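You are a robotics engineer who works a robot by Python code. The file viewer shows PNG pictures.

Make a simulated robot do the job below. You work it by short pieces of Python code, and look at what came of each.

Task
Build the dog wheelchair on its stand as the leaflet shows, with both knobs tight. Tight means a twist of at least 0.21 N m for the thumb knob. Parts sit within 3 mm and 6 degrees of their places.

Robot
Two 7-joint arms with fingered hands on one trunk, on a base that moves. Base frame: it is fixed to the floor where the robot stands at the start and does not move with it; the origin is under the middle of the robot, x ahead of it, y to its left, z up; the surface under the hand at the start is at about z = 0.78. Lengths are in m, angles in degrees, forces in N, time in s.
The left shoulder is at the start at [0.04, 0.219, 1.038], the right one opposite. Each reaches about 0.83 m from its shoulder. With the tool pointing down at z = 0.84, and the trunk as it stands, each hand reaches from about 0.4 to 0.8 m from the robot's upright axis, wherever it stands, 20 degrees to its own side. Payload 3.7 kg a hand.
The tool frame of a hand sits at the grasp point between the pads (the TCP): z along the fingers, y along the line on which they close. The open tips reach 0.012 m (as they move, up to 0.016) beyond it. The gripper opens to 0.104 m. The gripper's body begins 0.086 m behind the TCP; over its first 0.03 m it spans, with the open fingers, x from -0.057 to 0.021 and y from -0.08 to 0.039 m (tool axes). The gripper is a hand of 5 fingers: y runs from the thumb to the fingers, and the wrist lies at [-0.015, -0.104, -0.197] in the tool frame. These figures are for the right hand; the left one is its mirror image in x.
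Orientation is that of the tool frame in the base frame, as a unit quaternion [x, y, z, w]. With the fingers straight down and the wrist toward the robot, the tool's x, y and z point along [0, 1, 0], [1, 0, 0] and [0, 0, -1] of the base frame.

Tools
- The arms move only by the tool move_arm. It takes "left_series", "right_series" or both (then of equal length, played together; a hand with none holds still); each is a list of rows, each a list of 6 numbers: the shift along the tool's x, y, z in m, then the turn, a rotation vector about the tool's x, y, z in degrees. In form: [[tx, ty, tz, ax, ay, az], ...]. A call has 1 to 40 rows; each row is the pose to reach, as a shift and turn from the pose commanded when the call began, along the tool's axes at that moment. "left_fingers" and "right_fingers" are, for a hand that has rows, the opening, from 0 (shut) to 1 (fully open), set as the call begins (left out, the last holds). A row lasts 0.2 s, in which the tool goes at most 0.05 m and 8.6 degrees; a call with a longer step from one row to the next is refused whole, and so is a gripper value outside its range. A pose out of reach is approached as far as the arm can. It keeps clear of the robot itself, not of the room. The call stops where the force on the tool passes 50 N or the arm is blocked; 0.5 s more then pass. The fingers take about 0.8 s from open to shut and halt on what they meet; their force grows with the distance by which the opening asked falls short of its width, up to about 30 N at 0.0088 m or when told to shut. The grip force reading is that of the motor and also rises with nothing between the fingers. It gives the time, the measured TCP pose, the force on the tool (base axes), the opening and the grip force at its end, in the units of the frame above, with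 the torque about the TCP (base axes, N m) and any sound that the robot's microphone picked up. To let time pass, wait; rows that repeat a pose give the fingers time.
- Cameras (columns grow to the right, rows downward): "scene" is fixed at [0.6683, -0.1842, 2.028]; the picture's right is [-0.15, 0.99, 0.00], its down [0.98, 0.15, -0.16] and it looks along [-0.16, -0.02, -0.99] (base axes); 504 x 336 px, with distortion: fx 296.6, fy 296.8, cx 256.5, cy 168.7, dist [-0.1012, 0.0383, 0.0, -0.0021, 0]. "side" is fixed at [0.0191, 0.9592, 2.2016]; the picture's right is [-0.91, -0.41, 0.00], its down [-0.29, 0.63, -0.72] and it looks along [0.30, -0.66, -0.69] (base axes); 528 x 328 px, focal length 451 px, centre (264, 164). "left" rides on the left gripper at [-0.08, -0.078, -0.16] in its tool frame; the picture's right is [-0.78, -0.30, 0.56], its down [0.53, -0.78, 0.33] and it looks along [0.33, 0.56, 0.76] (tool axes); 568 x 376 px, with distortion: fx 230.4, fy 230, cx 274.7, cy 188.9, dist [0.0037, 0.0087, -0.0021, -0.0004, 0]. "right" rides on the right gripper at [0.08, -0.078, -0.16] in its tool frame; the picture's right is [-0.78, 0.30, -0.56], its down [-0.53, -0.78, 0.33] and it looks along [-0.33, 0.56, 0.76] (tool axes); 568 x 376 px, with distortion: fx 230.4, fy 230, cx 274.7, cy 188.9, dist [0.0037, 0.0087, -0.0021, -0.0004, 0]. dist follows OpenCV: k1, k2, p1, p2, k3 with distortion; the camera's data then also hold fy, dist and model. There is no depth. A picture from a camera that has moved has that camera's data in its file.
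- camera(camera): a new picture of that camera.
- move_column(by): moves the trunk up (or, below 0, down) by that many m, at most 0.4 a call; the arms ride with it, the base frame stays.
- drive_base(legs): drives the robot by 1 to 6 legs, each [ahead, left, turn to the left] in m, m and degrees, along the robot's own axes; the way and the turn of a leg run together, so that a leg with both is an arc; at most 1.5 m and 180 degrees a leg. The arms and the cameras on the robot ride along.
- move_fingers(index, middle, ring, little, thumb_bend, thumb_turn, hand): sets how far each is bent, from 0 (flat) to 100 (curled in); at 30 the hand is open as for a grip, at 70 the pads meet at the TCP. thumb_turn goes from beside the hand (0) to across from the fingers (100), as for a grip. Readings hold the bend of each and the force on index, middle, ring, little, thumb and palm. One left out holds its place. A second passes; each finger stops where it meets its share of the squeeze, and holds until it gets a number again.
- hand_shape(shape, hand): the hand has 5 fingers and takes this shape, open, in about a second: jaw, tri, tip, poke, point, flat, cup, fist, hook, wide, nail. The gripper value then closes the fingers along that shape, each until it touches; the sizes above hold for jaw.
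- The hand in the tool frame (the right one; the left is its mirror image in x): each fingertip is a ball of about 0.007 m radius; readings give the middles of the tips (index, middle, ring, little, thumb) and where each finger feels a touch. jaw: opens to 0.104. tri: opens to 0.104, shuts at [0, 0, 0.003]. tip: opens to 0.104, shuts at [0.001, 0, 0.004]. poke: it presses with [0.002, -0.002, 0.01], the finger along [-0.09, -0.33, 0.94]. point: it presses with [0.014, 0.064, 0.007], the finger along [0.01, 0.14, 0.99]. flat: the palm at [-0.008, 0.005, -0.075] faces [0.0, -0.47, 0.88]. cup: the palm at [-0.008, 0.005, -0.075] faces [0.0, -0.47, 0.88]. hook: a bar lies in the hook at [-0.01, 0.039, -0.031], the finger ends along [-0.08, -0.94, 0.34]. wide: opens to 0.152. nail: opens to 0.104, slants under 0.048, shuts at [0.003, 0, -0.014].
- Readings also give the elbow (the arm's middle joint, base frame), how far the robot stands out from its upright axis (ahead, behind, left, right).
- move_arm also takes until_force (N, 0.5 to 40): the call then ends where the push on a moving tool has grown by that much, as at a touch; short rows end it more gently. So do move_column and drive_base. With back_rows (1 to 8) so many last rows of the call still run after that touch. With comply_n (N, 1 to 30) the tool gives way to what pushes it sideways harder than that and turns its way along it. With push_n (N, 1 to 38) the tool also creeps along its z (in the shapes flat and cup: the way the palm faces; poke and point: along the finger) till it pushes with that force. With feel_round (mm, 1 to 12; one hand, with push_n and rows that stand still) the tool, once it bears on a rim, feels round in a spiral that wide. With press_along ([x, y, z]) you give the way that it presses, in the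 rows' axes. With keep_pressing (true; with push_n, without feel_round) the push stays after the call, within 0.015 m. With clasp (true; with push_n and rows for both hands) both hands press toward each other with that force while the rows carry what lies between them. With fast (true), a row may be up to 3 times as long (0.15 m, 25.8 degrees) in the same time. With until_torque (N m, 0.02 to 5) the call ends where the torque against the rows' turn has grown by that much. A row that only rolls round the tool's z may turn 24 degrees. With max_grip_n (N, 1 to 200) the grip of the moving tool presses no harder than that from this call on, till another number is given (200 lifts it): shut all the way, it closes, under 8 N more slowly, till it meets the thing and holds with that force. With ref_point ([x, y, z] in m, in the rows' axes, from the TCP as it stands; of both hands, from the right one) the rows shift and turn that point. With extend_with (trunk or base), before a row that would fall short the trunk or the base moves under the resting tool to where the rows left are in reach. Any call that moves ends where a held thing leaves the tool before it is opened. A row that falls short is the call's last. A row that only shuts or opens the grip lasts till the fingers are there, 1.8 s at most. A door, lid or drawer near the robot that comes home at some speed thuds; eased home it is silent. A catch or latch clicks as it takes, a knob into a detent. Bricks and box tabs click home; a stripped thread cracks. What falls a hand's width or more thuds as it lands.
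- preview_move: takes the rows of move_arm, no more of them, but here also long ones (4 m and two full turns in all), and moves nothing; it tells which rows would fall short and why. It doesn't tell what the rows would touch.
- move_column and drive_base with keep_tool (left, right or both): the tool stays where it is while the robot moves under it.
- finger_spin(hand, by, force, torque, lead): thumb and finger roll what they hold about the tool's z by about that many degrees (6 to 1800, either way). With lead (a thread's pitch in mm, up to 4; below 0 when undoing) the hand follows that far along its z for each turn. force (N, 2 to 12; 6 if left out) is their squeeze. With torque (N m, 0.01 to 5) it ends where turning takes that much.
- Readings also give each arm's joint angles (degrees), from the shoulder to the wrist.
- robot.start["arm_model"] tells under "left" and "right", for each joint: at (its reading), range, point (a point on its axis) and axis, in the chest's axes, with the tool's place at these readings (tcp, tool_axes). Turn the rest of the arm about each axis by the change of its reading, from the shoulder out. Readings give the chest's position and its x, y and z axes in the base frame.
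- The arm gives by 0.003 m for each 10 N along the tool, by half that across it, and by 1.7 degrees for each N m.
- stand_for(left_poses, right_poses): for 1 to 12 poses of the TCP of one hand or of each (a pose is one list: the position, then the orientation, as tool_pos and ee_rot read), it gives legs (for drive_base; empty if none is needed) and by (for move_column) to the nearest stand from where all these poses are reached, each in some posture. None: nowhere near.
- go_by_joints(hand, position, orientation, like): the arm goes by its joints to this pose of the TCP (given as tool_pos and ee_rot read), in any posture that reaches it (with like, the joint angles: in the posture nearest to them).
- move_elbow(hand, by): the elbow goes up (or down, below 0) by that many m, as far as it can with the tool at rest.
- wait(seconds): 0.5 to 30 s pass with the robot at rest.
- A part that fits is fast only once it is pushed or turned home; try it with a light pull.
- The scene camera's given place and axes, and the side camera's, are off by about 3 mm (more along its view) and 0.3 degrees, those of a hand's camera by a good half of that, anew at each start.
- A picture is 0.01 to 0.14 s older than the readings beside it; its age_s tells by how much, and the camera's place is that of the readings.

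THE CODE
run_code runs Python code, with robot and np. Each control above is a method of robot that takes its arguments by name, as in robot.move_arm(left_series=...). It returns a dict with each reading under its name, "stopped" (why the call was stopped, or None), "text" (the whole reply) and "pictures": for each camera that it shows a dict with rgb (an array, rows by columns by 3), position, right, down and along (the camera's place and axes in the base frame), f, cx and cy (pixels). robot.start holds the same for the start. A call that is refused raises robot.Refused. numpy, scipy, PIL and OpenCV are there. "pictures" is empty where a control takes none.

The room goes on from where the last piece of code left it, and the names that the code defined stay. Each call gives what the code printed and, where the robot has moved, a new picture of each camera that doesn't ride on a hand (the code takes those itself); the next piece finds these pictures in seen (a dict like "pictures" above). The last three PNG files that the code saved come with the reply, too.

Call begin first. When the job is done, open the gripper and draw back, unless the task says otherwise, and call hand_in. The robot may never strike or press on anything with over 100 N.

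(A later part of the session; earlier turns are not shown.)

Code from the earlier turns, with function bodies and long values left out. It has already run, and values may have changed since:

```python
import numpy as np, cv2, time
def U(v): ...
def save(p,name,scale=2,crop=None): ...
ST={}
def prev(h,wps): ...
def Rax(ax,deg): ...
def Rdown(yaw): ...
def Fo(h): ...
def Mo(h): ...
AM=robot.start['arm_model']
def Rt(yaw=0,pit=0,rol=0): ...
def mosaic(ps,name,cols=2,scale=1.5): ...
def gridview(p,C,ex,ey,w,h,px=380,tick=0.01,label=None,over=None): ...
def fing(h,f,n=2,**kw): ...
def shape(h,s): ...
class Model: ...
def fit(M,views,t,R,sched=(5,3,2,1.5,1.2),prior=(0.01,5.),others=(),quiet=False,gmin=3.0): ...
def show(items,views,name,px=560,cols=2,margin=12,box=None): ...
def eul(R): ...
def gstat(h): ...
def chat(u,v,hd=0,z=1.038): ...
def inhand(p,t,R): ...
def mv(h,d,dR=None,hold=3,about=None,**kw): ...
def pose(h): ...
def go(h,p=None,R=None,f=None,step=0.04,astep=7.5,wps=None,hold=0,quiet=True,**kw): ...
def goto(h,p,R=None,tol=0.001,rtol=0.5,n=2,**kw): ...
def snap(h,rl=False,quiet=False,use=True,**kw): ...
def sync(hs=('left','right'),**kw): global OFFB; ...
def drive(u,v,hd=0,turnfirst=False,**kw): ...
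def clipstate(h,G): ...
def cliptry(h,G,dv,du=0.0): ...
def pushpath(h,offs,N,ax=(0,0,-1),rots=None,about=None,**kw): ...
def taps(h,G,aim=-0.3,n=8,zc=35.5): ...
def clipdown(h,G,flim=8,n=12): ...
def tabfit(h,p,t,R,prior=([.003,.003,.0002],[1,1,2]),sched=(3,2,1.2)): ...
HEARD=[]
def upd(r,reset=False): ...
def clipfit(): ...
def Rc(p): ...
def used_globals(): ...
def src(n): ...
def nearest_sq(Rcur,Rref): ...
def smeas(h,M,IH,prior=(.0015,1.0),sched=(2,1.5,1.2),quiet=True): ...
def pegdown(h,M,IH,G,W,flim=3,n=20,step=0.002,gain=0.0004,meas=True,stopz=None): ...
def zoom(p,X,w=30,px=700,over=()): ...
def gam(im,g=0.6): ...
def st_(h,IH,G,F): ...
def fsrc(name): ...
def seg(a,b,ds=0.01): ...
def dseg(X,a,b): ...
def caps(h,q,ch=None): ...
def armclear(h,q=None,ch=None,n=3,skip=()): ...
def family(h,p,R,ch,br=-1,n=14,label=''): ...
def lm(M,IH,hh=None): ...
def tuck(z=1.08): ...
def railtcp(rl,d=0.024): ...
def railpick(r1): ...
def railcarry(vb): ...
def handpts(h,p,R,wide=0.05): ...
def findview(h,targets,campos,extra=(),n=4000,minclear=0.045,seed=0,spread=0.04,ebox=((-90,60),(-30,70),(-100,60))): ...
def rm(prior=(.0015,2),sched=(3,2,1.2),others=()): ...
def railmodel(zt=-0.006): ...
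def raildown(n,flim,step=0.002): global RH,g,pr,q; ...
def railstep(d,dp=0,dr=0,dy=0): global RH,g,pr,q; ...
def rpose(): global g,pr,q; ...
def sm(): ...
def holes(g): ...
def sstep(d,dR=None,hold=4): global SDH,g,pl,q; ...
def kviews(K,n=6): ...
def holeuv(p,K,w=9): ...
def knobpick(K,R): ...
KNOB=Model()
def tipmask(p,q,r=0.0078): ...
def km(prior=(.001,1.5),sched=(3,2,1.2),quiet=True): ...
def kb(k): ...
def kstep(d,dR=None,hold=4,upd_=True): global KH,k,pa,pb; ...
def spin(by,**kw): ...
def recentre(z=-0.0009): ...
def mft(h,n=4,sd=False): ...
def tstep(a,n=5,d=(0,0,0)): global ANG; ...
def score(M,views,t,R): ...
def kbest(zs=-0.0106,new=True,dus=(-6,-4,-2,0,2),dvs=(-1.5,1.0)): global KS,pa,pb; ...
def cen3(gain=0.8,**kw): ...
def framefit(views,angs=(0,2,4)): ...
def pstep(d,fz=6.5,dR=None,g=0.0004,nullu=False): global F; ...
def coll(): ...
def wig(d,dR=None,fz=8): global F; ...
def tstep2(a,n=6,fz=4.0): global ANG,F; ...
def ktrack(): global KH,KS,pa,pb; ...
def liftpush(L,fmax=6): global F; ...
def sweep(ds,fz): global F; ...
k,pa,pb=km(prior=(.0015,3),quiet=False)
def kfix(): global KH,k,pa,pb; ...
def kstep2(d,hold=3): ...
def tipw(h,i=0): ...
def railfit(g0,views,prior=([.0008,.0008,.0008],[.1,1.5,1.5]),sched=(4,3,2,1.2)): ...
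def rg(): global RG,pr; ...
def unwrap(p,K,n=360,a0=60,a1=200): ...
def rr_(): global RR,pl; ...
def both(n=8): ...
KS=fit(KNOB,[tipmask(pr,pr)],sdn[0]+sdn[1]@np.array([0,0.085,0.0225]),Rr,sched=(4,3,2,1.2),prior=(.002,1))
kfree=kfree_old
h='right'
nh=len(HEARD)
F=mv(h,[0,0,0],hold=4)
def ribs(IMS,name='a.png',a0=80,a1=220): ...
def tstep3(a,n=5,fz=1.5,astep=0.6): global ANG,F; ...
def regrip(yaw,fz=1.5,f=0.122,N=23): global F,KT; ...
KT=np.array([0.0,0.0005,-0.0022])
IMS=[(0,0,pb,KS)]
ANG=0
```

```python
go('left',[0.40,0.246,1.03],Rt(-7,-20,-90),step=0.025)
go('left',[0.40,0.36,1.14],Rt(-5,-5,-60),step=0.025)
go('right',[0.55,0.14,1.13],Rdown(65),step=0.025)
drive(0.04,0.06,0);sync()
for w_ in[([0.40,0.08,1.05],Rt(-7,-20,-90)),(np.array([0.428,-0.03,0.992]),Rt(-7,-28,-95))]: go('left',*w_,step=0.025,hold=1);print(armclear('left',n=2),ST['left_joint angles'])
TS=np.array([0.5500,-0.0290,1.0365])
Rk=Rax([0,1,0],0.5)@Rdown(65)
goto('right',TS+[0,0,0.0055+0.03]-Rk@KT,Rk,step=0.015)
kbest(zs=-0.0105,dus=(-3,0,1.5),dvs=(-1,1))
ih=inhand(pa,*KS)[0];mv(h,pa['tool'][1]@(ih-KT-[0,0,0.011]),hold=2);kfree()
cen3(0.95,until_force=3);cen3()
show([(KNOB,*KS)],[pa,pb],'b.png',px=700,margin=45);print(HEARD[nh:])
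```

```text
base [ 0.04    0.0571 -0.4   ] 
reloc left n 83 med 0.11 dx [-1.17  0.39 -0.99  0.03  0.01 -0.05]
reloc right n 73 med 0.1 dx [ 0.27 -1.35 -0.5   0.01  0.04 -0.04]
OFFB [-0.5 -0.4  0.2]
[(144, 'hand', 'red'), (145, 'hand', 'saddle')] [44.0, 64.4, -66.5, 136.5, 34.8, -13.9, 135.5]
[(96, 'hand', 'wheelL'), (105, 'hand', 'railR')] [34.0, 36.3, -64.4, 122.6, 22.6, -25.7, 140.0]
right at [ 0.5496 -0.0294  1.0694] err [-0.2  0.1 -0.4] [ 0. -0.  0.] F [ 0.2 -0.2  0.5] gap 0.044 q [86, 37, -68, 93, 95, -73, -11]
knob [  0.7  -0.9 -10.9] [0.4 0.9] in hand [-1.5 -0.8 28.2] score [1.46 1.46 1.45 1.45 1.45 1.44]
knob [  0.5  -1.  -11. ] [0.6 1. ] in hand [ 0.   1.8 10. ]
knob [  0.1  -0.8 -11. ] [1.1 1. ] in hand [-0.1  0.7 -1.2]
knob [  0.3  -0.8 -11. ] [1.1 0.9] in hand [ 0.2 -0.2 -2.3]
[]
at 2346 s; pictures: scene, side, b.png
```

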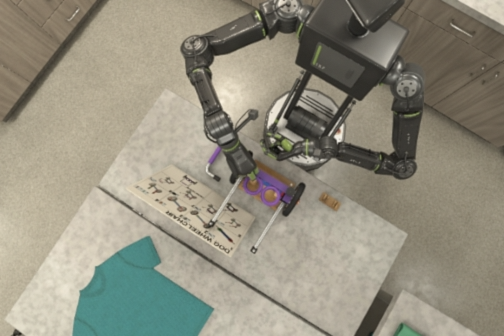

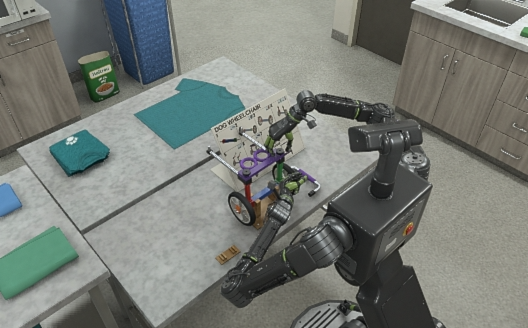

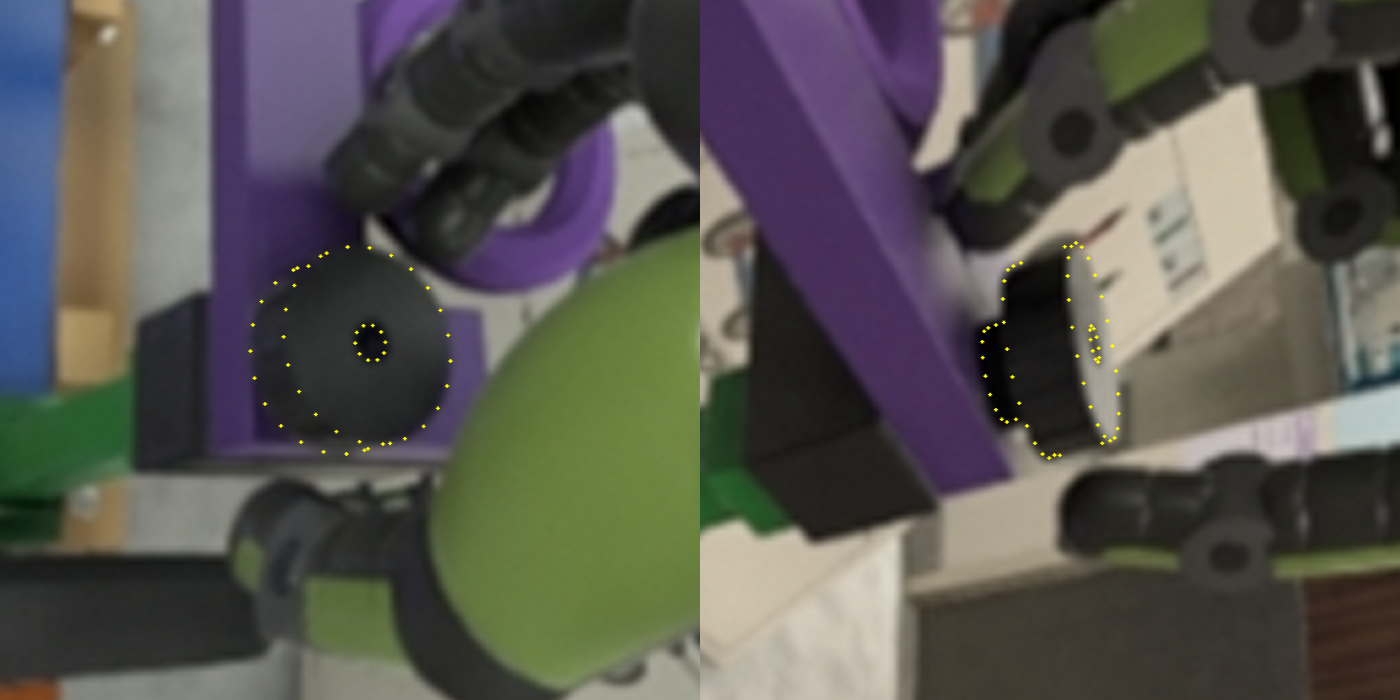

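```python
nh=len(HEARD)
for f_,N_ in((0.19,3),(0.17,9)): fing(h,f_,3,max_grip_n=N_)
F=mv(h,[0,0,0],hold=3);print(F.round(1))
if np.linalg.norm(F[:2])>0.8: F=mv(h,np.clip(F*[1,1,0]*0.0004,-0.0007,0.0007),hold=3);print(F.round(1))
fing(h,0.122,4,max_grip_n=23);gstat(h);F=mv(h,[0,0,0],hold=3);print(F.round(1));kfree()
IMS=[(0,0,pb,KS)];ANG=0;Mz=0
for i in range(9):
    Mz,Tm=tstep3(2.5 if Mz<0.17 else 1.5,n=6,astep=0.6);IMS.append((ANG,Mz,pb,KS))
    if Mz>0.24 or np.linalg.norm(F[:2])>2.8 or len(HEARD)>nh or Tm[2,0]>1.6 or abs(inhand(pa,*KS)[0][0])>0.0022: break
ribs(IMS)
```

```text
[-0.9 -1.1  0.1]
[-0.3 -0.8  0.2]
right t 2350.8 z 1.0389 gap 0.0214 ff [10.1, 9.8, 0.1, 0.1, 20.1] tips [[10, 18, 4], [-8, 18, 3], [0, -19, 3]] touch [[7.5, 13.6, 3.6], [-7.0, 13.2, 2.9], [0.5, -14.8, 3.3]] F [-0.1 -0.   0.1] M [0.   0.02 0.03] 
[ 0.4 -1.   0.6]
knob [ -0.2  -0.6 -11. ] [0.8 0.8] in hand [ 0.6  0.8 -2.3]
ang 2.5 F [ 0.3 -0.5  0.2] Mz 0.107 [0.1  0.11 0.08 0.1  0.07 0.13 0.16] ff [12.5  9.5 22.5] tx [ 9.4 -7.7  0.3] [] knob [ -0.1  -0.5 -11.1] [0.7 0.5] in hand [ 0.8  1.3 -2.1]
     yaw 62.9
ang 5.0 F [ 0.  -0.1  2.6] Mz 0.171 [0.2  0.18 0.15 0.17 0.15 0.19 0.16] ff [13.6  8.  22.3] tx [ 8.6 -9.1 -0.5] [] knob [  0.   -0.7 -11. ] [1.1 0.6] in hand [ 1.1  1.4 -2.6]
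     yaw 60.5
ang 6.5 F [-0.1 -0.3  2.6] Mz 0.200 [0.19 0.22 0.22 0.19 0.21 0.18 0.19] ff [13.6  8.  22.6] tx [ 8.5 -9.1 -0.4] [] knob [ -0.4  -0.7 -11.1] [1.  0.8] in hand [ 1.   1.5 -2.5]
     yaw 59.2
ang 8.0 F [ 0.2 -0.5  2.6] Mz 0.183 [0.21 0.18 0.21 0.18 0.17 0.16 0.17] ff [14.4  9.6 23.1] tx [ 9.3 -9.1 -0.4] [] knob [  0.3  -0.4 -11. ] [0.7 0.6] in hand [ 0.8  1.4 -2.4]
     yaw 57.5
ang 9.5 F [-2.   0.2  1. ] Mz 0.120 [0.14 0.12 0.15 0.12 0.1  0.1  0.11] ff [13.4 10.4 20.8] tx [ 9.2 -9.2  2.6] [] knob [  0.3  -0.4 -11. ] [1.1 0.3] in hand [-0.1  1.1 -2.5]
     yaw 55.7
at 2366 s; pictures: scene, side, a.png
```

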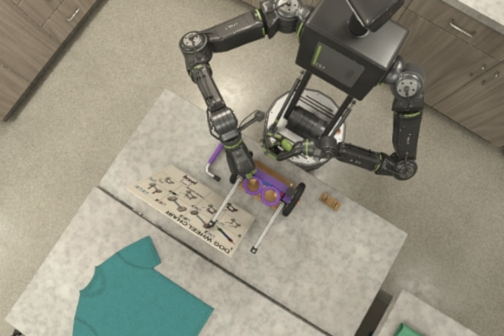

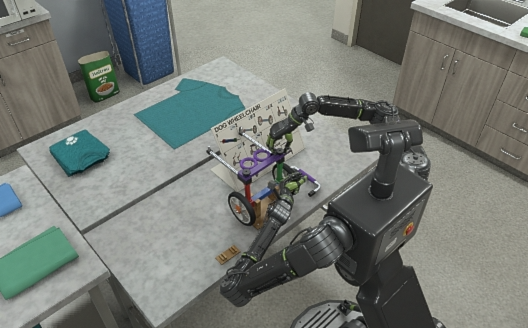

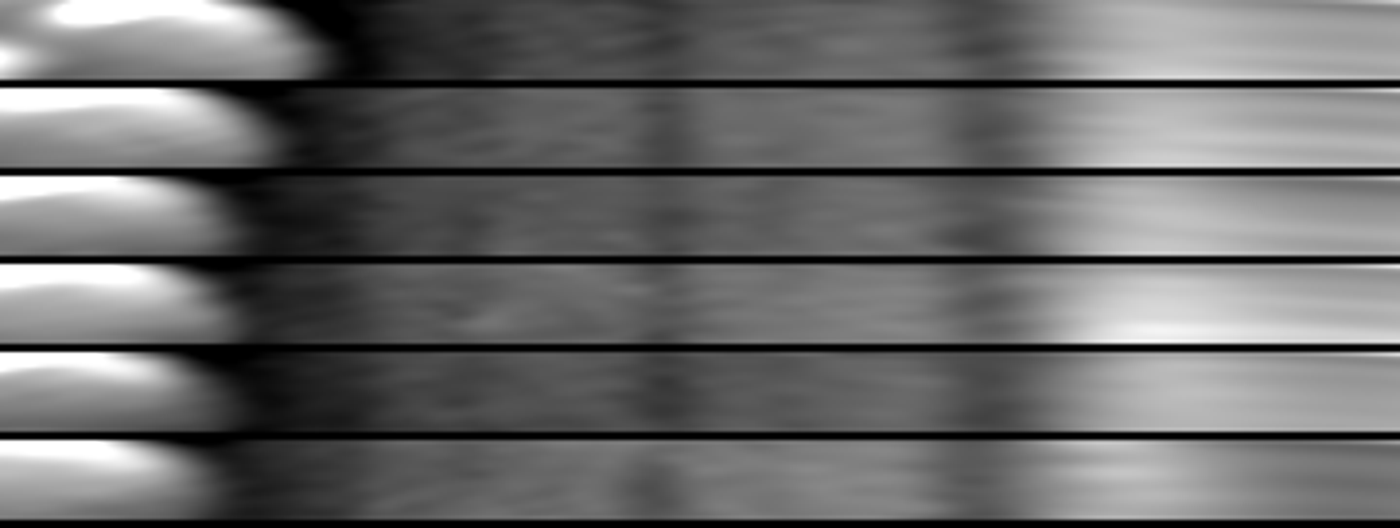

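```python
KT=np.array([-0.0008,0.0005,-0.0022])
regrip(78);IMS=[(0,0,pb,KS)];ANG=0;Mz=0;last=-1
for i in range(9):
    Mz,Tm=tstep3(2.5 if Mz<0.17 else 1.5,n=6,astep=0.6);IMS.append((ANG,Mz,pb,KS))
    if Mz>0.24 or np.linalg.norm(F[:2])>2.8 or len(HEARD)>nh or Tm[2,0]>1.6 or abs(inhand(pa,*KS)[0][0])>0.0025 or Mz<last-0.06: break
    last=Mz
ribs(IMS)
```

```text
knob [  0.3  -0.7 -11. ] [1.1 0.7] in hand [ 1.   1.  -2.4]
knob [  0.2  -0.5 -11. ] [1.  0.8] in hand [ 1.5  0.7 -2.1]
knob [  0.2  -0.7 -11. ] [0.9 0.9] in hand [-0.6  0.6 -3.2]
knob [ -0.   -0.7 -11. ] [1.2 0.9] in hand [-0.8  0.7 -2.3]
[ 0.4 -0.1 -0.2]
right t 2375.3 z 1.0396 gap 0.02 ff [11.5, 10.3, 0.0, 0.0, 21.6] tips [[8, 17, 3], [-10, 17, 4], [0, -18, 3]] touch [[6.0, 13.3, 3.2], [-7.7, 13.2, 4.3], [-0.5, -13.7, 2.1]] F [-0.5  0.2 -0.4] M [ 0.02 -0.01  0.03] 
[-0.6 -0.5  0. ]
knob [  0.   -0.8 -11. ] [1.4 1. ] in hand [-1.2  0.5 -2.8]
ang 2.5 F [-0.3 -0.4  0.7] Mz 0.083 [0.07 0.13 0.11 0.06 0.04 0.09 0.08] ff [11.5 11.3 22.2] tx [  8.2 -10.   -1.8] [] knob [  0.3  -0.7 -10.9] [1.1 0.8] in hand [-1.7  0.6 -2.8]
     yaw 75.7
ang 5.0 F [-1.5  0.4  0.1] Mz 0.114 [0.11 0.12 0.14 0.09 0.14 0.1  0.1 ] ff [12.2 10.7 22. ] tx [  8.5 -10.   -2.2] [] knob [  0.3  -0.5 -10.8] [1.1 0.6] in hand [-1.6  0.7 -2.8]
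     yaw 73.0
ang 7.5 F [-0.4  1.2  0.2] Mz 0.217 [0.2  0.18 0.21 0.23 0.25 0.21 0.24] ff [13.2 11.1 22. ] tx [  8.9 -10.   -1. ] [] knob [  0.2  -0.5 -10.8] [0.7 0.6] in hand [-1.7  0.8 -2.8]
     yaw 70.7
ang 9.0 F [0.2 1.6 2.5] Mz 0.296 [0.28 0.3  0.33 0.3  0.3  0.28 0.28] ff [14.5 11.2 22.4] tx [  8.  -10.   -0.6] [] knob [ -0.3  -0.2 -10.8] [0.5 0.5] in hand [-1.5  0.8 -3.2]
     yaw 69.6
at 2388 s; pictures: scene, side, a.png
```

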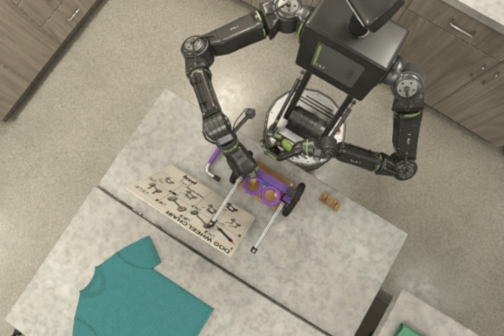

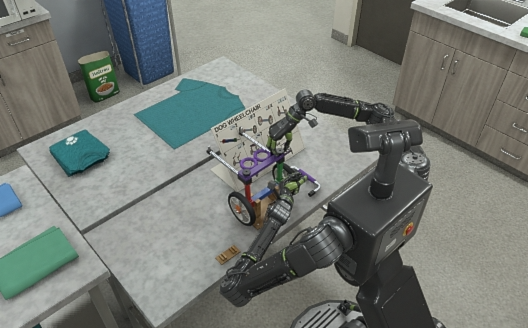

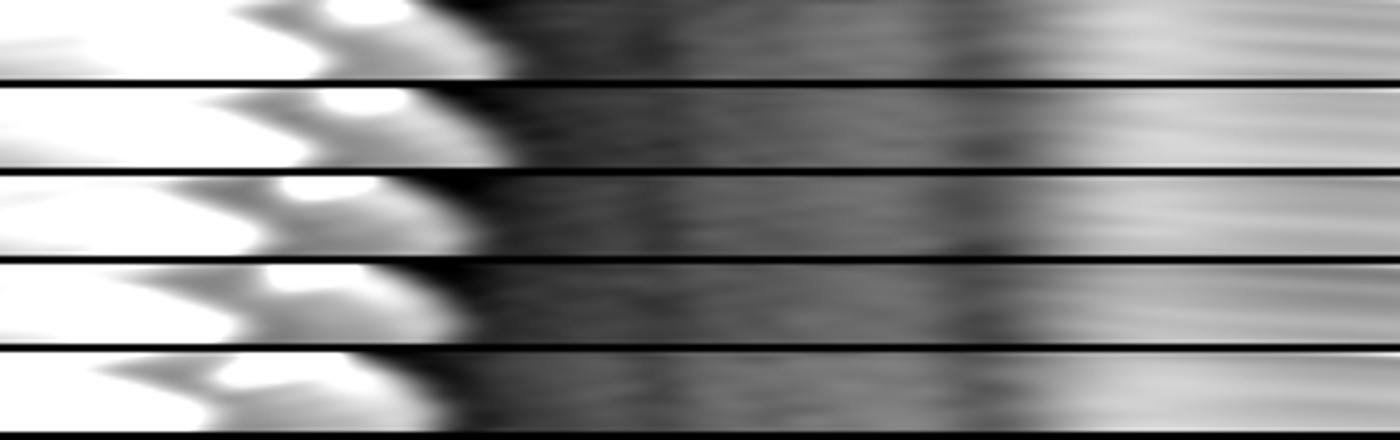

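```python
mv(h,[0,0,0],Rax([0,0,1],5),hold=0,about=KS[0],astep=1.5);gstat(h)
fing(h,0.42,4,max_grip_n=8);gstat(h)
mv(h,[0,0,0.05],hold=1,step=0.01);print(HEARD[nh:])
go('left',[0.40,0.08,1.04],Rt(-7,-20,-90),step=0.025)
go('left',[0.42,0.25,1.14],Rt(-5,-5,-50),step=0.025)
go('right',wps=[([0.55,-0.08,1.13],Rdown(50)),([0.56,-0.20,1.06],Rt(10,10,0))],step=0.025,hold=1)
print(armclear('right'))
pr=snap('right',True);save(pr,'a.png',2.5)
print(fsrc('gridview'))
```

```text
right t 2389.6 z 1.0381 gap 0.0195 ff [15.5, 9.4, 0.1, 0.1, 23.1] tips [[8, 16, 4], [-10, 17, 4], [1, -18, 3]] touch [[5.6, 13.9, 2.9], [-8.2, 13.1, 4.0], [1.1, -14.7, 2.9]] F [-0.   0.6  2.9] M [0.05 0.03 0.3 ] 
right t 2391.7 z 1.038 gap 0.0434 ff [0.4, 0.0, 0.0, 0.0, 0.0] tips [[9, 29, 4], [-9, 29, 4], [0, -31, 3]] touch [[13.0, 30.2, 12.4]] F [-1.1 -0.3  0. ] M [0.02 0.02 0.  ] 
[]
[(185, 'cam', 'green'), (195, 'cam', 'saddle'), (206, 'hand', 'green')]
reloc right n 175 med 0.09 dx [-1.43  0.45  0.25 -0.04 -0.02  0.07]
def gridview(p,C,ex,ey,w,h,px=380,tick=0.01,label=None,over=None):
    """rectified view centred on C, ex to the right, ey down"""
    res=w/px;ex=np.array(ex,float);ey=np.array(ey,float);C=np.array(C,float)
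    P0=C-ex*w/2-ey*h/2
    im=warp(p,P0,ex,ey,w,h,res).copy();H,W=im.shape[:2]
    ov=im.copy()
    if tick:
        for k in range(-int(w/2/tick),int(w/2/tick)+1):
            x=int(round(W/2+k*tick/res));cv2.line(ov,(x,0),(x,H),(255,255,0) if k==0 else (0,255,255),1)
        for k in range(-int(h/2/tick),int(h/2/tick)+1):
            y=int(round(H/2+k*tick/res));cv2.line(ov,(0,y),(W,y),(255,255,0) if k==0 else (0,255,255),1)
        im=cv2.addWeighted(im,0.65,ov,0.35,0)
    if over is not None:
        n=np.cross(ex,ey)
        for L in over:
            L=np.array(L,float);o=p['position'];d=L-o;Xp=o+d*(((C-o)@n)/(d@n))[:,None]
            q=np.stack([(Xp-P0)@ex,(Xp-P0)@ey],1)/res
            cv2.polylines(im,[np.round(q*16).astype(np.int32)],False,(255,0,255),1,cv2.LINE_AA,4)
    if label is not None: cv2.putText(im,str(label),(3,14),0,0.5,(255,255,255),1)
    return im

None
at 2400 s; pictures: scene, side, a.png
```

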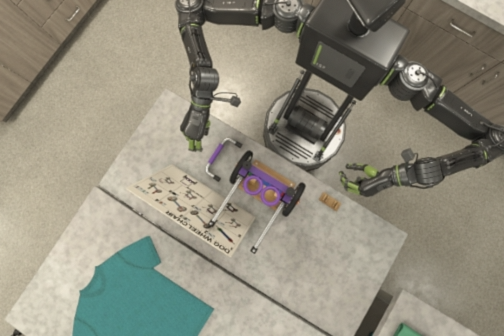

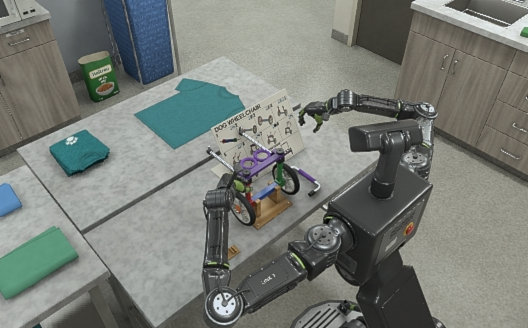

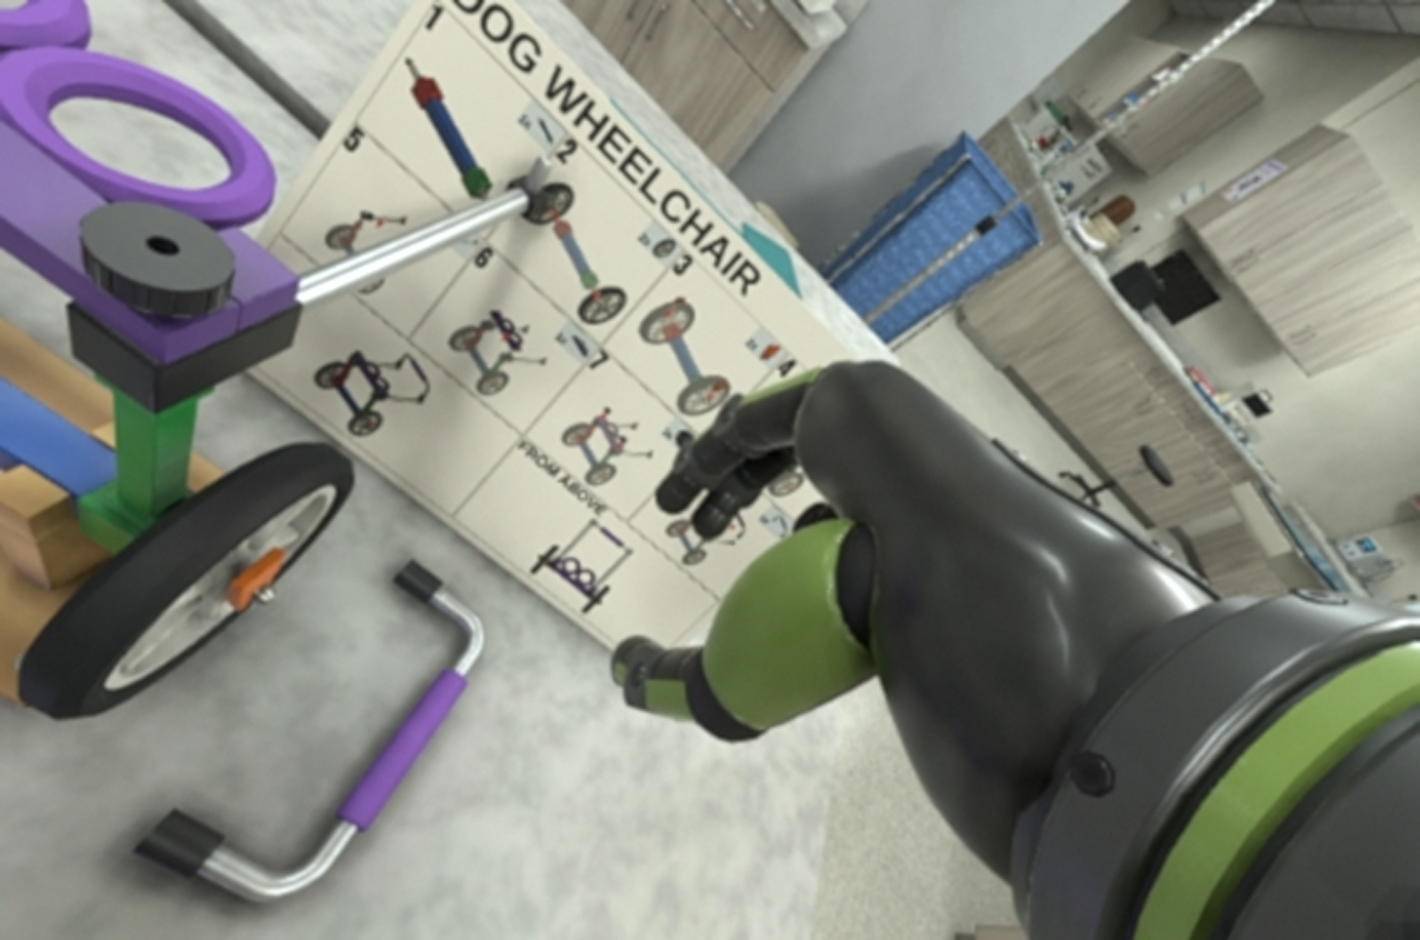

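```python
YV=[pr]
for p_,R_ in(([0.58,-0.32,0.95],Rt(10,25,0)),([0.58,-0.26,0.90],Rt(20,0,0)),([0.54,-0.24,0.88],Rt(70,0,0))):
    go('right',p_,R_,step=0.025,hold=1);print(armclear('right',n=2));YV.append(snap('right',True))
Ln=U([0.5762,0,1]);Lc=lambda v,z:np.array([0.2289+0.5762*z,v,z])
mosaic([gridview(YV[1],Lc(-0.25,0.90),[0,-1,0],-Ln,0.2,0.12,900,0),gridview(YV[0],Lc(-0.04,0.83),[0,-1,0],-Ln,0.25,0.15,900,0)],'a.png',2,1)
mosaic([gridview(x,[0.546,-0.16,0.79],[0,-1,0],[-1,0,0],0.14,0.22,460,0.01) for x in YV],'b.png',4,1)
mosaic(YV[1:],'c.png',2,1.4)
```

```text
[(218, 'cam', 'saddle'), (221, 'cam', 'wheelR')]
reloc right n 176 med 0.06 dx [ 0.23 -0.32 -0.34  0.03  0.03  0.07]
[(150, 'cam', 'saddle'), (156, 'cam', 'green')]
reloc right n 127 med 0.12 dx [ 0.33 -0.21  1.14 -0.   -0.04  0.03]
[(187, 'hand', 'axle'), (188, 'hand', 'wheelR')]
reloc right n 115 med 0.1 dx [ 2.11 -1.2  -0.53 -0.09 -0.06  0.04]
at 2405 s; pictures: scene, side, a.png, b.png, c.png
```

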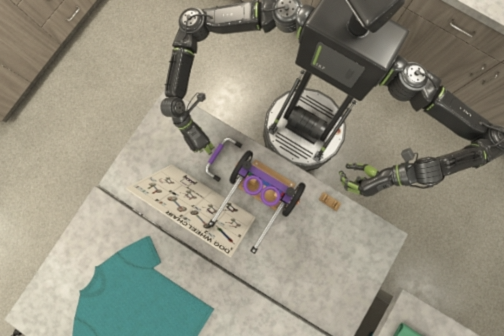

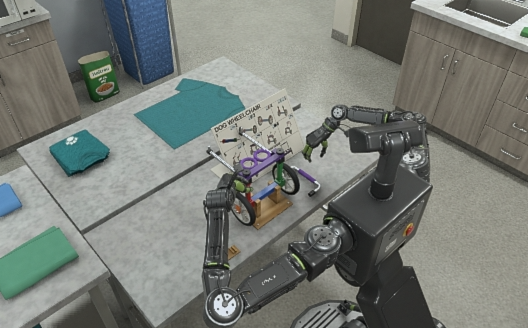

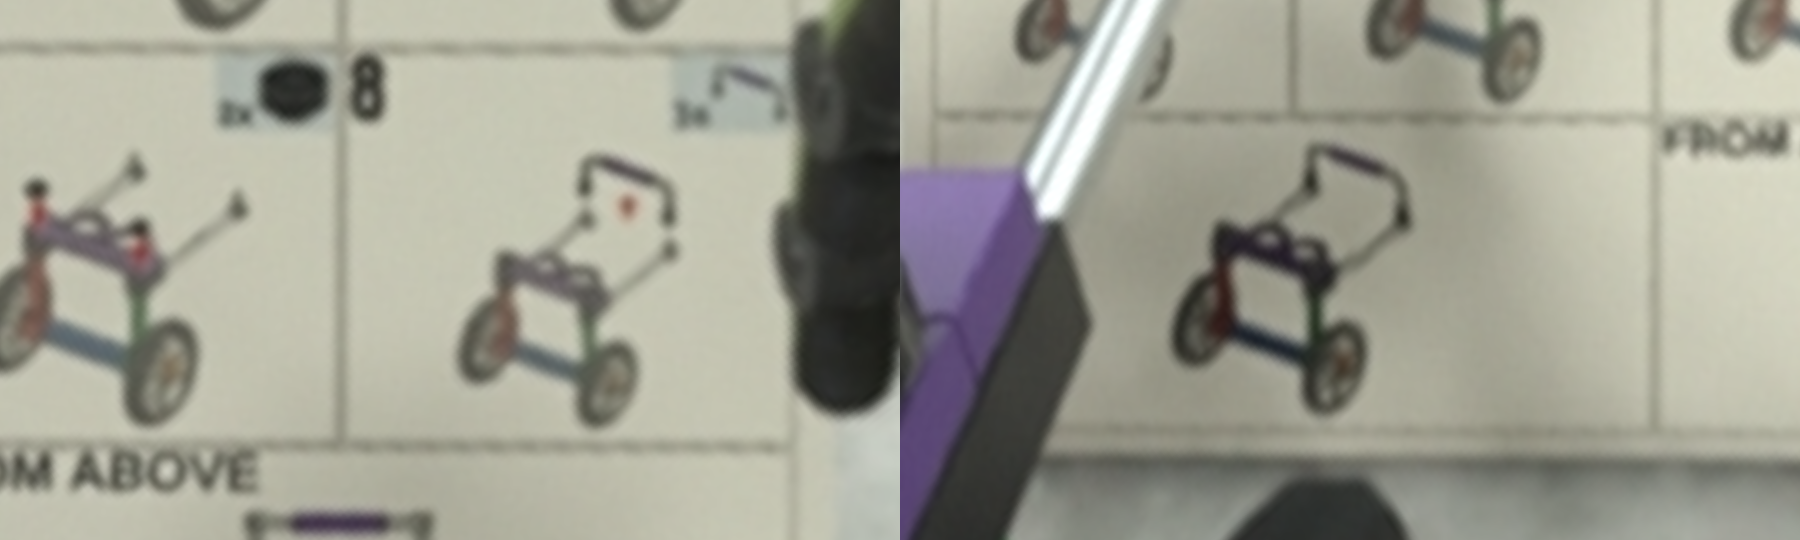

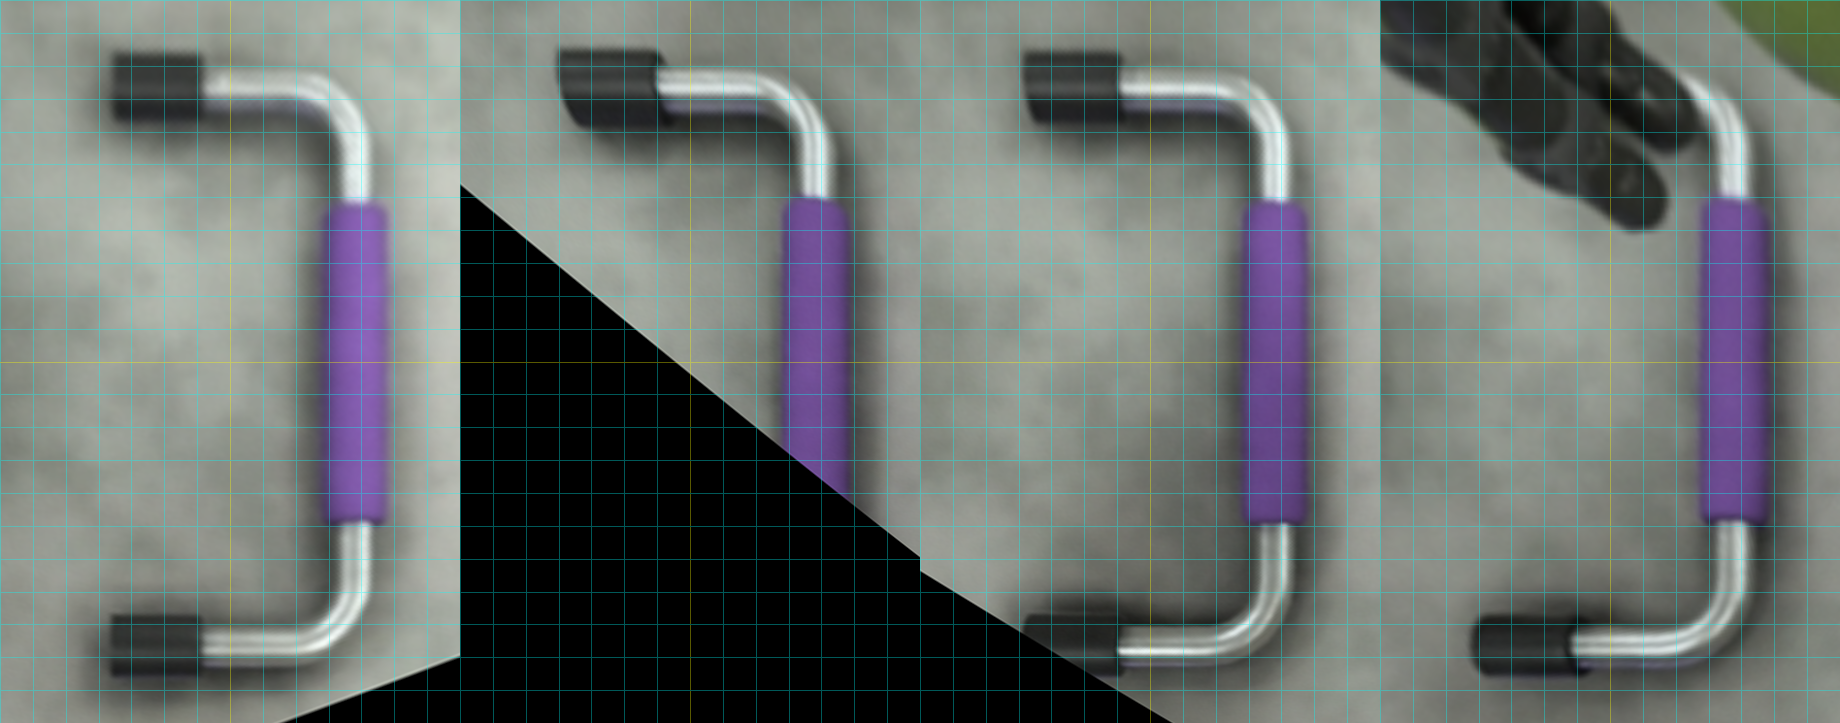

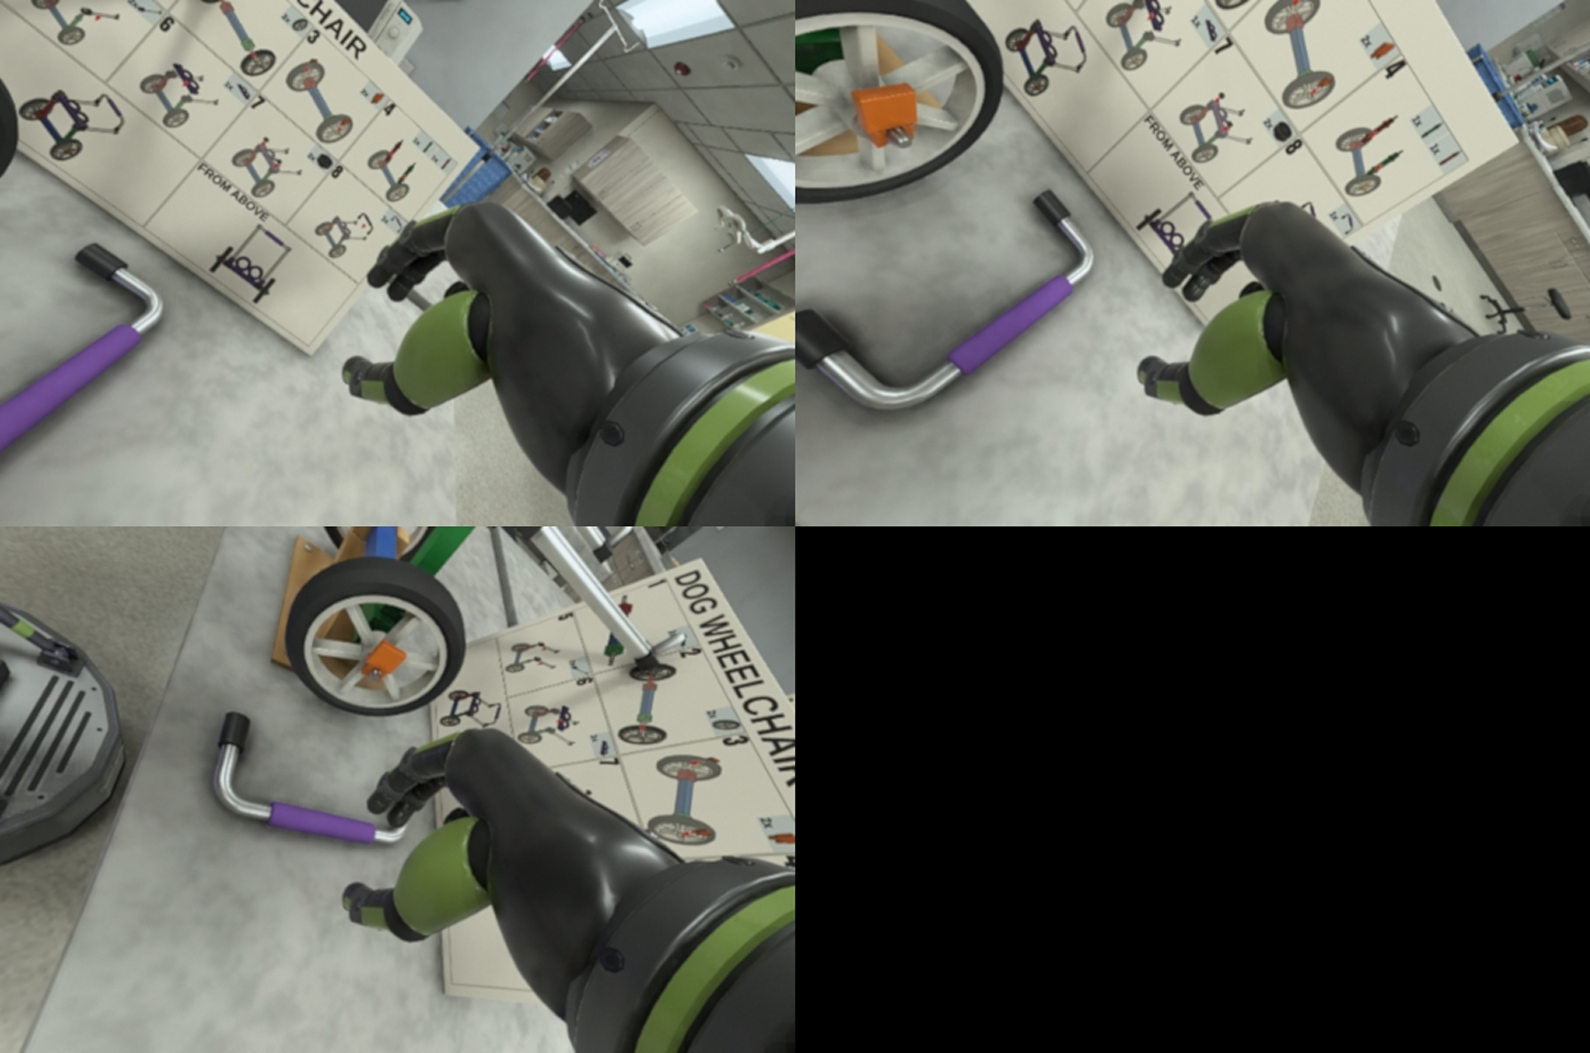

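```python
def mkyoke(H=0.0745,rt=0.0055,rp=0.009,rs=0.009,Ls=0.028,Lp=0.0485):
    Y=Model();Y.cyl([0,-Lp,H],[0,Lp,H],rp,rims=(0,1))
    for s in(-1,1):
        Y.cyl([0,s*0.085,0],[0,s*0.085,Ls],rs,rims=(0,1));Y.cyl([0,s*0.085,Ls],[0,s*0.085,H-0.02],rt,rims=());Y.cyl([0,s*Lp,H],[0,s*0.065,H],rt,rims=())
    return Y
Ry0=np.array([[0,0,1.],[1,0,0],[0,-1,0]]).T
Ry0[:,0]=np.cross(Ry0[:,1],Ry0[:,2]);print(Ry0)
best=[]
for H in(0.073,0.0745,0.076):
  for rt in(0.005,0.006):
    for rs in(0.0085,0.0092):
      Y=mkyoke(H=H,rt=rt,rs=rs,rp=rs);y_=fit(Y,YV,np.array([0.5445,-0.198+H,0.789]),Ry0,sched=(3,2,1.2),prior=(.003,2),quiet=True);best.append((score(Y,YV,*y_),H,rt,rs,y_))
best.sort(key=lambda x:-x[0])
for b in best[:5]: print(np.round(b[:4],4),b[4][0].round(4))
_,H_,rt_,rs_,YT=best[0];YOKE=mkyoke(H=H_,rt=rt_,rs=rs_,rp=rs_);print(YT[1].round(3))
show([(YOKE,*YT)],YV,'a.png',px=700,cols=2)
RY=np.array([[0,-1,0],[0,0,-1],[1,0,0.]]).T
print(fsrc('family'),AM['right']['range'])
for b_ in((0.04,0.06,0,1.18),(0.04,0.2,0,1.18),(0.04,0.3,0,1.18),(0.04,-0.1,0,1.18),(0.04,0.2,0,1.05)):
    family('right',np.array([0.779,0.054,1.075]),RY,chat(*b_),n=10,label=b_)
```

```text
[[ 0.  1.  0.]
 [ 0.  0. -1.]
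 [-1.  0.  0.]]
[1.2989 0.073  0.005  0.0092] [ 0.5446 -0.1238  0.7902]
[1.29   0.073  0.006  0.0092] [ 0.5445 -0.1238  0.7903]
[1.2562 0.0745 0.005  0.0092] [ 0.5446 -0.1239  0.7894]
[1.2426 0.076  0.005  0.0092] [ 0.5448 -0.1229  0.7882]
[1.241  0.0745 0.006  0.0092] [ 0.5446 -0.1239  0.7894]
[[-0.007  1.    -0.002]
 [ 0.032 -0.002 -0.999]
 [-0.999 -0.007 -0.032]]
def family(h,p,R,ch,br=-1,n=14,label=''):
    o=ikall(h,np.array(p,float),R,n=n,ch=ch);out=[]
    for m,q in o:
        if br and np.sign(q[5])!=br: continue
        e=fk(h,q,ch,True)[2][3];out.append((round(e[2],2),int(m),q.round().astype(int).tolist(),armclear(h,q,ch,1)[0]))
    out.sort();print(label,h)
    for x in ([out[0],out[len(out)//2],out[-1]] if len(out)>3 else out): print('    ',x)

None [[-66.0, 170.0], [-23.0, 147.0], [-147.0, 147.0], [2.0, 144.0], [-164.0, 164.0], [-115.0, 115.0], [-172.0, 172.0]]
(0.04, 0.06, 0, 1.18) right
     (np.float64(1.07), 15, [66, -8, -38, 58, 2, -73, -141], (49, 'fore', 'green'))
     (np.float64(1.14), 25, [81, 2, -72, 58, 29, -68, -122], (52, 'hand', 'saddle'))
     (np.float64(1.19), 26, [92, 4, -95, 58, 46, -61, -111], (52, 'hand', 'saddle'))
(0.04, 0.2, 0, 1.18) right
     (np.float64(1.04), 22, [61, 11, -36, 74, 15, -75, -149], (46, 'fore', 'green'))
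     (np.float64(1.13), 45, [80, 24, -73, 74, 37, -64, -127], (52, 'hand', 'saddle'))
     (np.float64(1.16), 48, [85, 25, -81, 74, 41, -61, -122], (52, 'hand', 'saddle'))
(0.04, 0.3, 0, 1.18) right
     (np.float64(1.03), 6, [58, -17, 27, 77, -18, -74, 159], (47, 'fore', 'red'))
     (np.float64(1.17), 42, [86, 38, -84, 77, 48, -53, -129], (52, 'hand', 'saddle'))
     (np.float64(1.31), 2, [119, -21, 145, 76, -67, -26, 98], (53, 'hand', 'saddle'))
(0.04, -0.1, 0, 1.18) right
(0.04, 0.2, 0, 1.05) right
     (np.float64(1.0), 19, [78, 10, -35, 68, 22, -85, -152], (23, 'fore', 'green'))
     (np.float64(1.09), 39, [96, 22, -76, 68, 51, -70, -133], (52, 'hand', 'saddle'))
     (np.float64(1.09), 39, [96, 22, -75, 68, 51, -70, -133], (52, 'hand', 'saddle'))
at 2405 s; pictures: a.png
```

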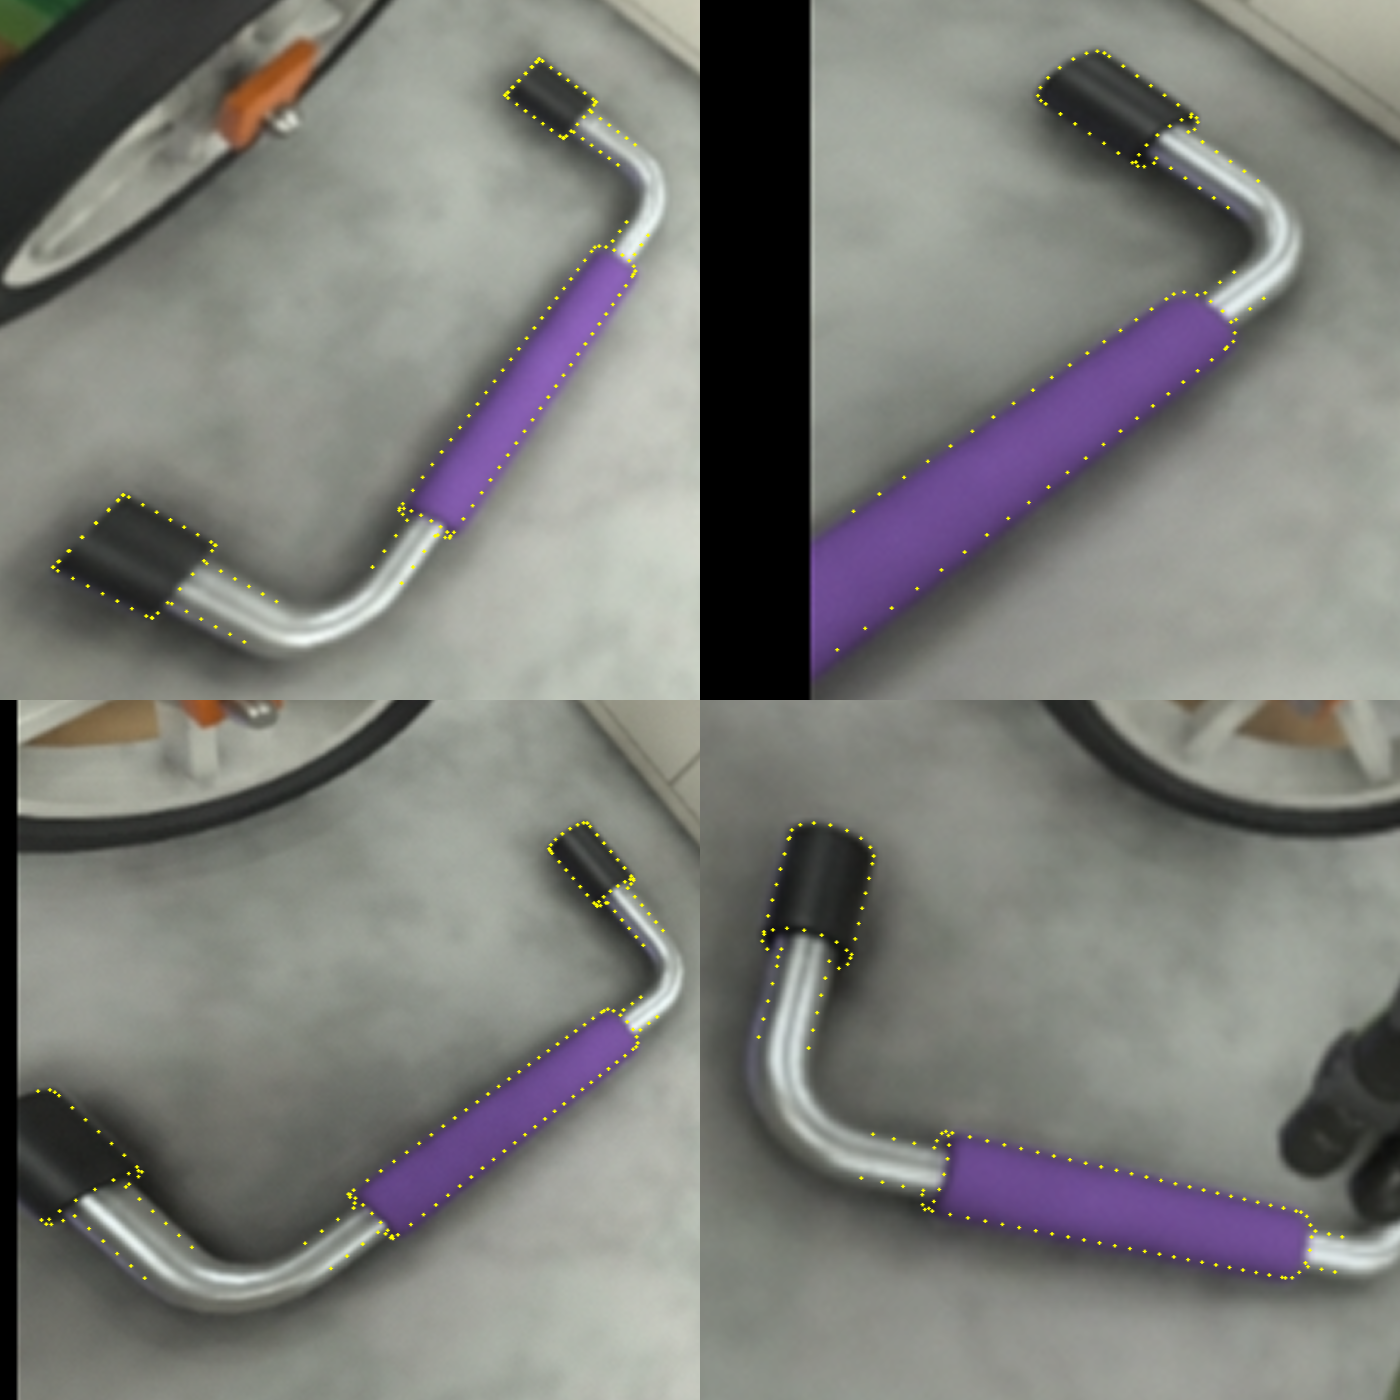

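```python
par=dict(H=0.073,rt=0.0055,rp=0.0087,rs=0.0094,Ls=0.028,Lp=0.0485)
def ev(par):
    Y=mkyoke(**par);y_=fit(Y,YV,*YT,sched=(2,1.2),prior=(.002,2),quiet=True);return score(Y,YV,*y_),y_
s0,y0=ev(par)
for rep in range(2):
    for k_,d_ in(('rp',.0004),('rs',.0004),('H',.0007),('Ls',.0008),('Lp',.0006),('rt',.0004)):
        for sg in(1,-1):
            while True:
                p2=dict(par);p2[k_]+=sg*d_;s1,y1=ev(p2)
                if s1>s0+0.001: s0,y0,par=s1,y1,p2
                else: break
print({k_:round(v_,4) for k_,v_ in par.items()},s0);YOKE=mkyoke(**par);YT=y0;YH=par['H']
PC=YT[0]+YT[1]@[0,0,YH];print(YT[0].round(4),PC.round(4),YT[1].round(3))
h='right';shape(h,'tri');fing(h,0.40,3,max_grip_n=4)
Rg=Rdown(90+np.degrees(np.arctan2(YT[1][1,1],YT[1][0,1])))
x=prev(h,[(PC+[0,0,0.05],Rg),(PC+[0,0,0.004],Rg)])
goto(h,PC+[0,0,0.05],Rg,step=0.015);print(armclear(h))
goto(h,PC+[0,0,0.022],Rg,step=0.01)
a=snap(h,True);y1=fit(YOKE,[a],*YT,sched=(3,2,1.2),prior=([.002,.002,.0003],[.2,.2,1]));print(((y1[0]+y1[1]@[0,0,YH]-a['tool'][0])@a['tool'][1]*1e3).round(1))
show([(YOKE,*y1)],[a],'a.png',px=900)
```

```text
{'H': 0.0737, 'rt': 0.0055, 'rp': 0.0095, 'rs': 0.009, 'Ls': 0.028, 'Lp': 0.0479} 1.3136975
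[ 0.5443 -0.1235  0.7903] [ 0.544  -0.1972  0.7886] [[-0.006  1.    -0.004]
 [ 0.022 -0.004 -1.   ]
 [-1.    -0.006 -0.022]]
every row is in reach
right fingertips at the last pose, as now bent (base frame): [[0.428, -0.364, 0.786], [0.445, -0.37, 0.786], [0.447, -0.408, 0.845], [0.456, -0.414, 0.852], [0.415, -0.419, 0.787]]
right at [ 0.5434 -0.1971  0.8384] err [-0.7  0.1 -0.3] [-0.  -0.1 -0. ] F [-0.9  1.3  0.1] gap 0.0418 q [67, 49, -80, 71, 115, -68, -79]
[(126, 'hand', 'axle'), (131, 'hand', 'wheelR'), (150, 'hand', 'saddle')]
right at [ 0.5441 -0.1971  0.8105] err [ 0.1  0.1 -0.1] [-0.1  0.  -0. ] F [-0.1  0.9  0.2] gap 0.0418 q [65, 46, -81, 67, 115, -66, -82]
reloc right n 57 med 0.11 dx [ 1.82 -0.45 -0.74 -0.04 -0.07  0.01]
fit n 97 med 0.36 inl 0.62 t [ 0.5444 -0.1235  0.7906] d [ 0.03  0.    0.3  -0.01  0.19  0.78] sd [0.13 0.2  0.27 0.19 0.16 0.14]
[-1.1 -1.  21.7]
at 2411 s; pictures: scene, side, a.png
```

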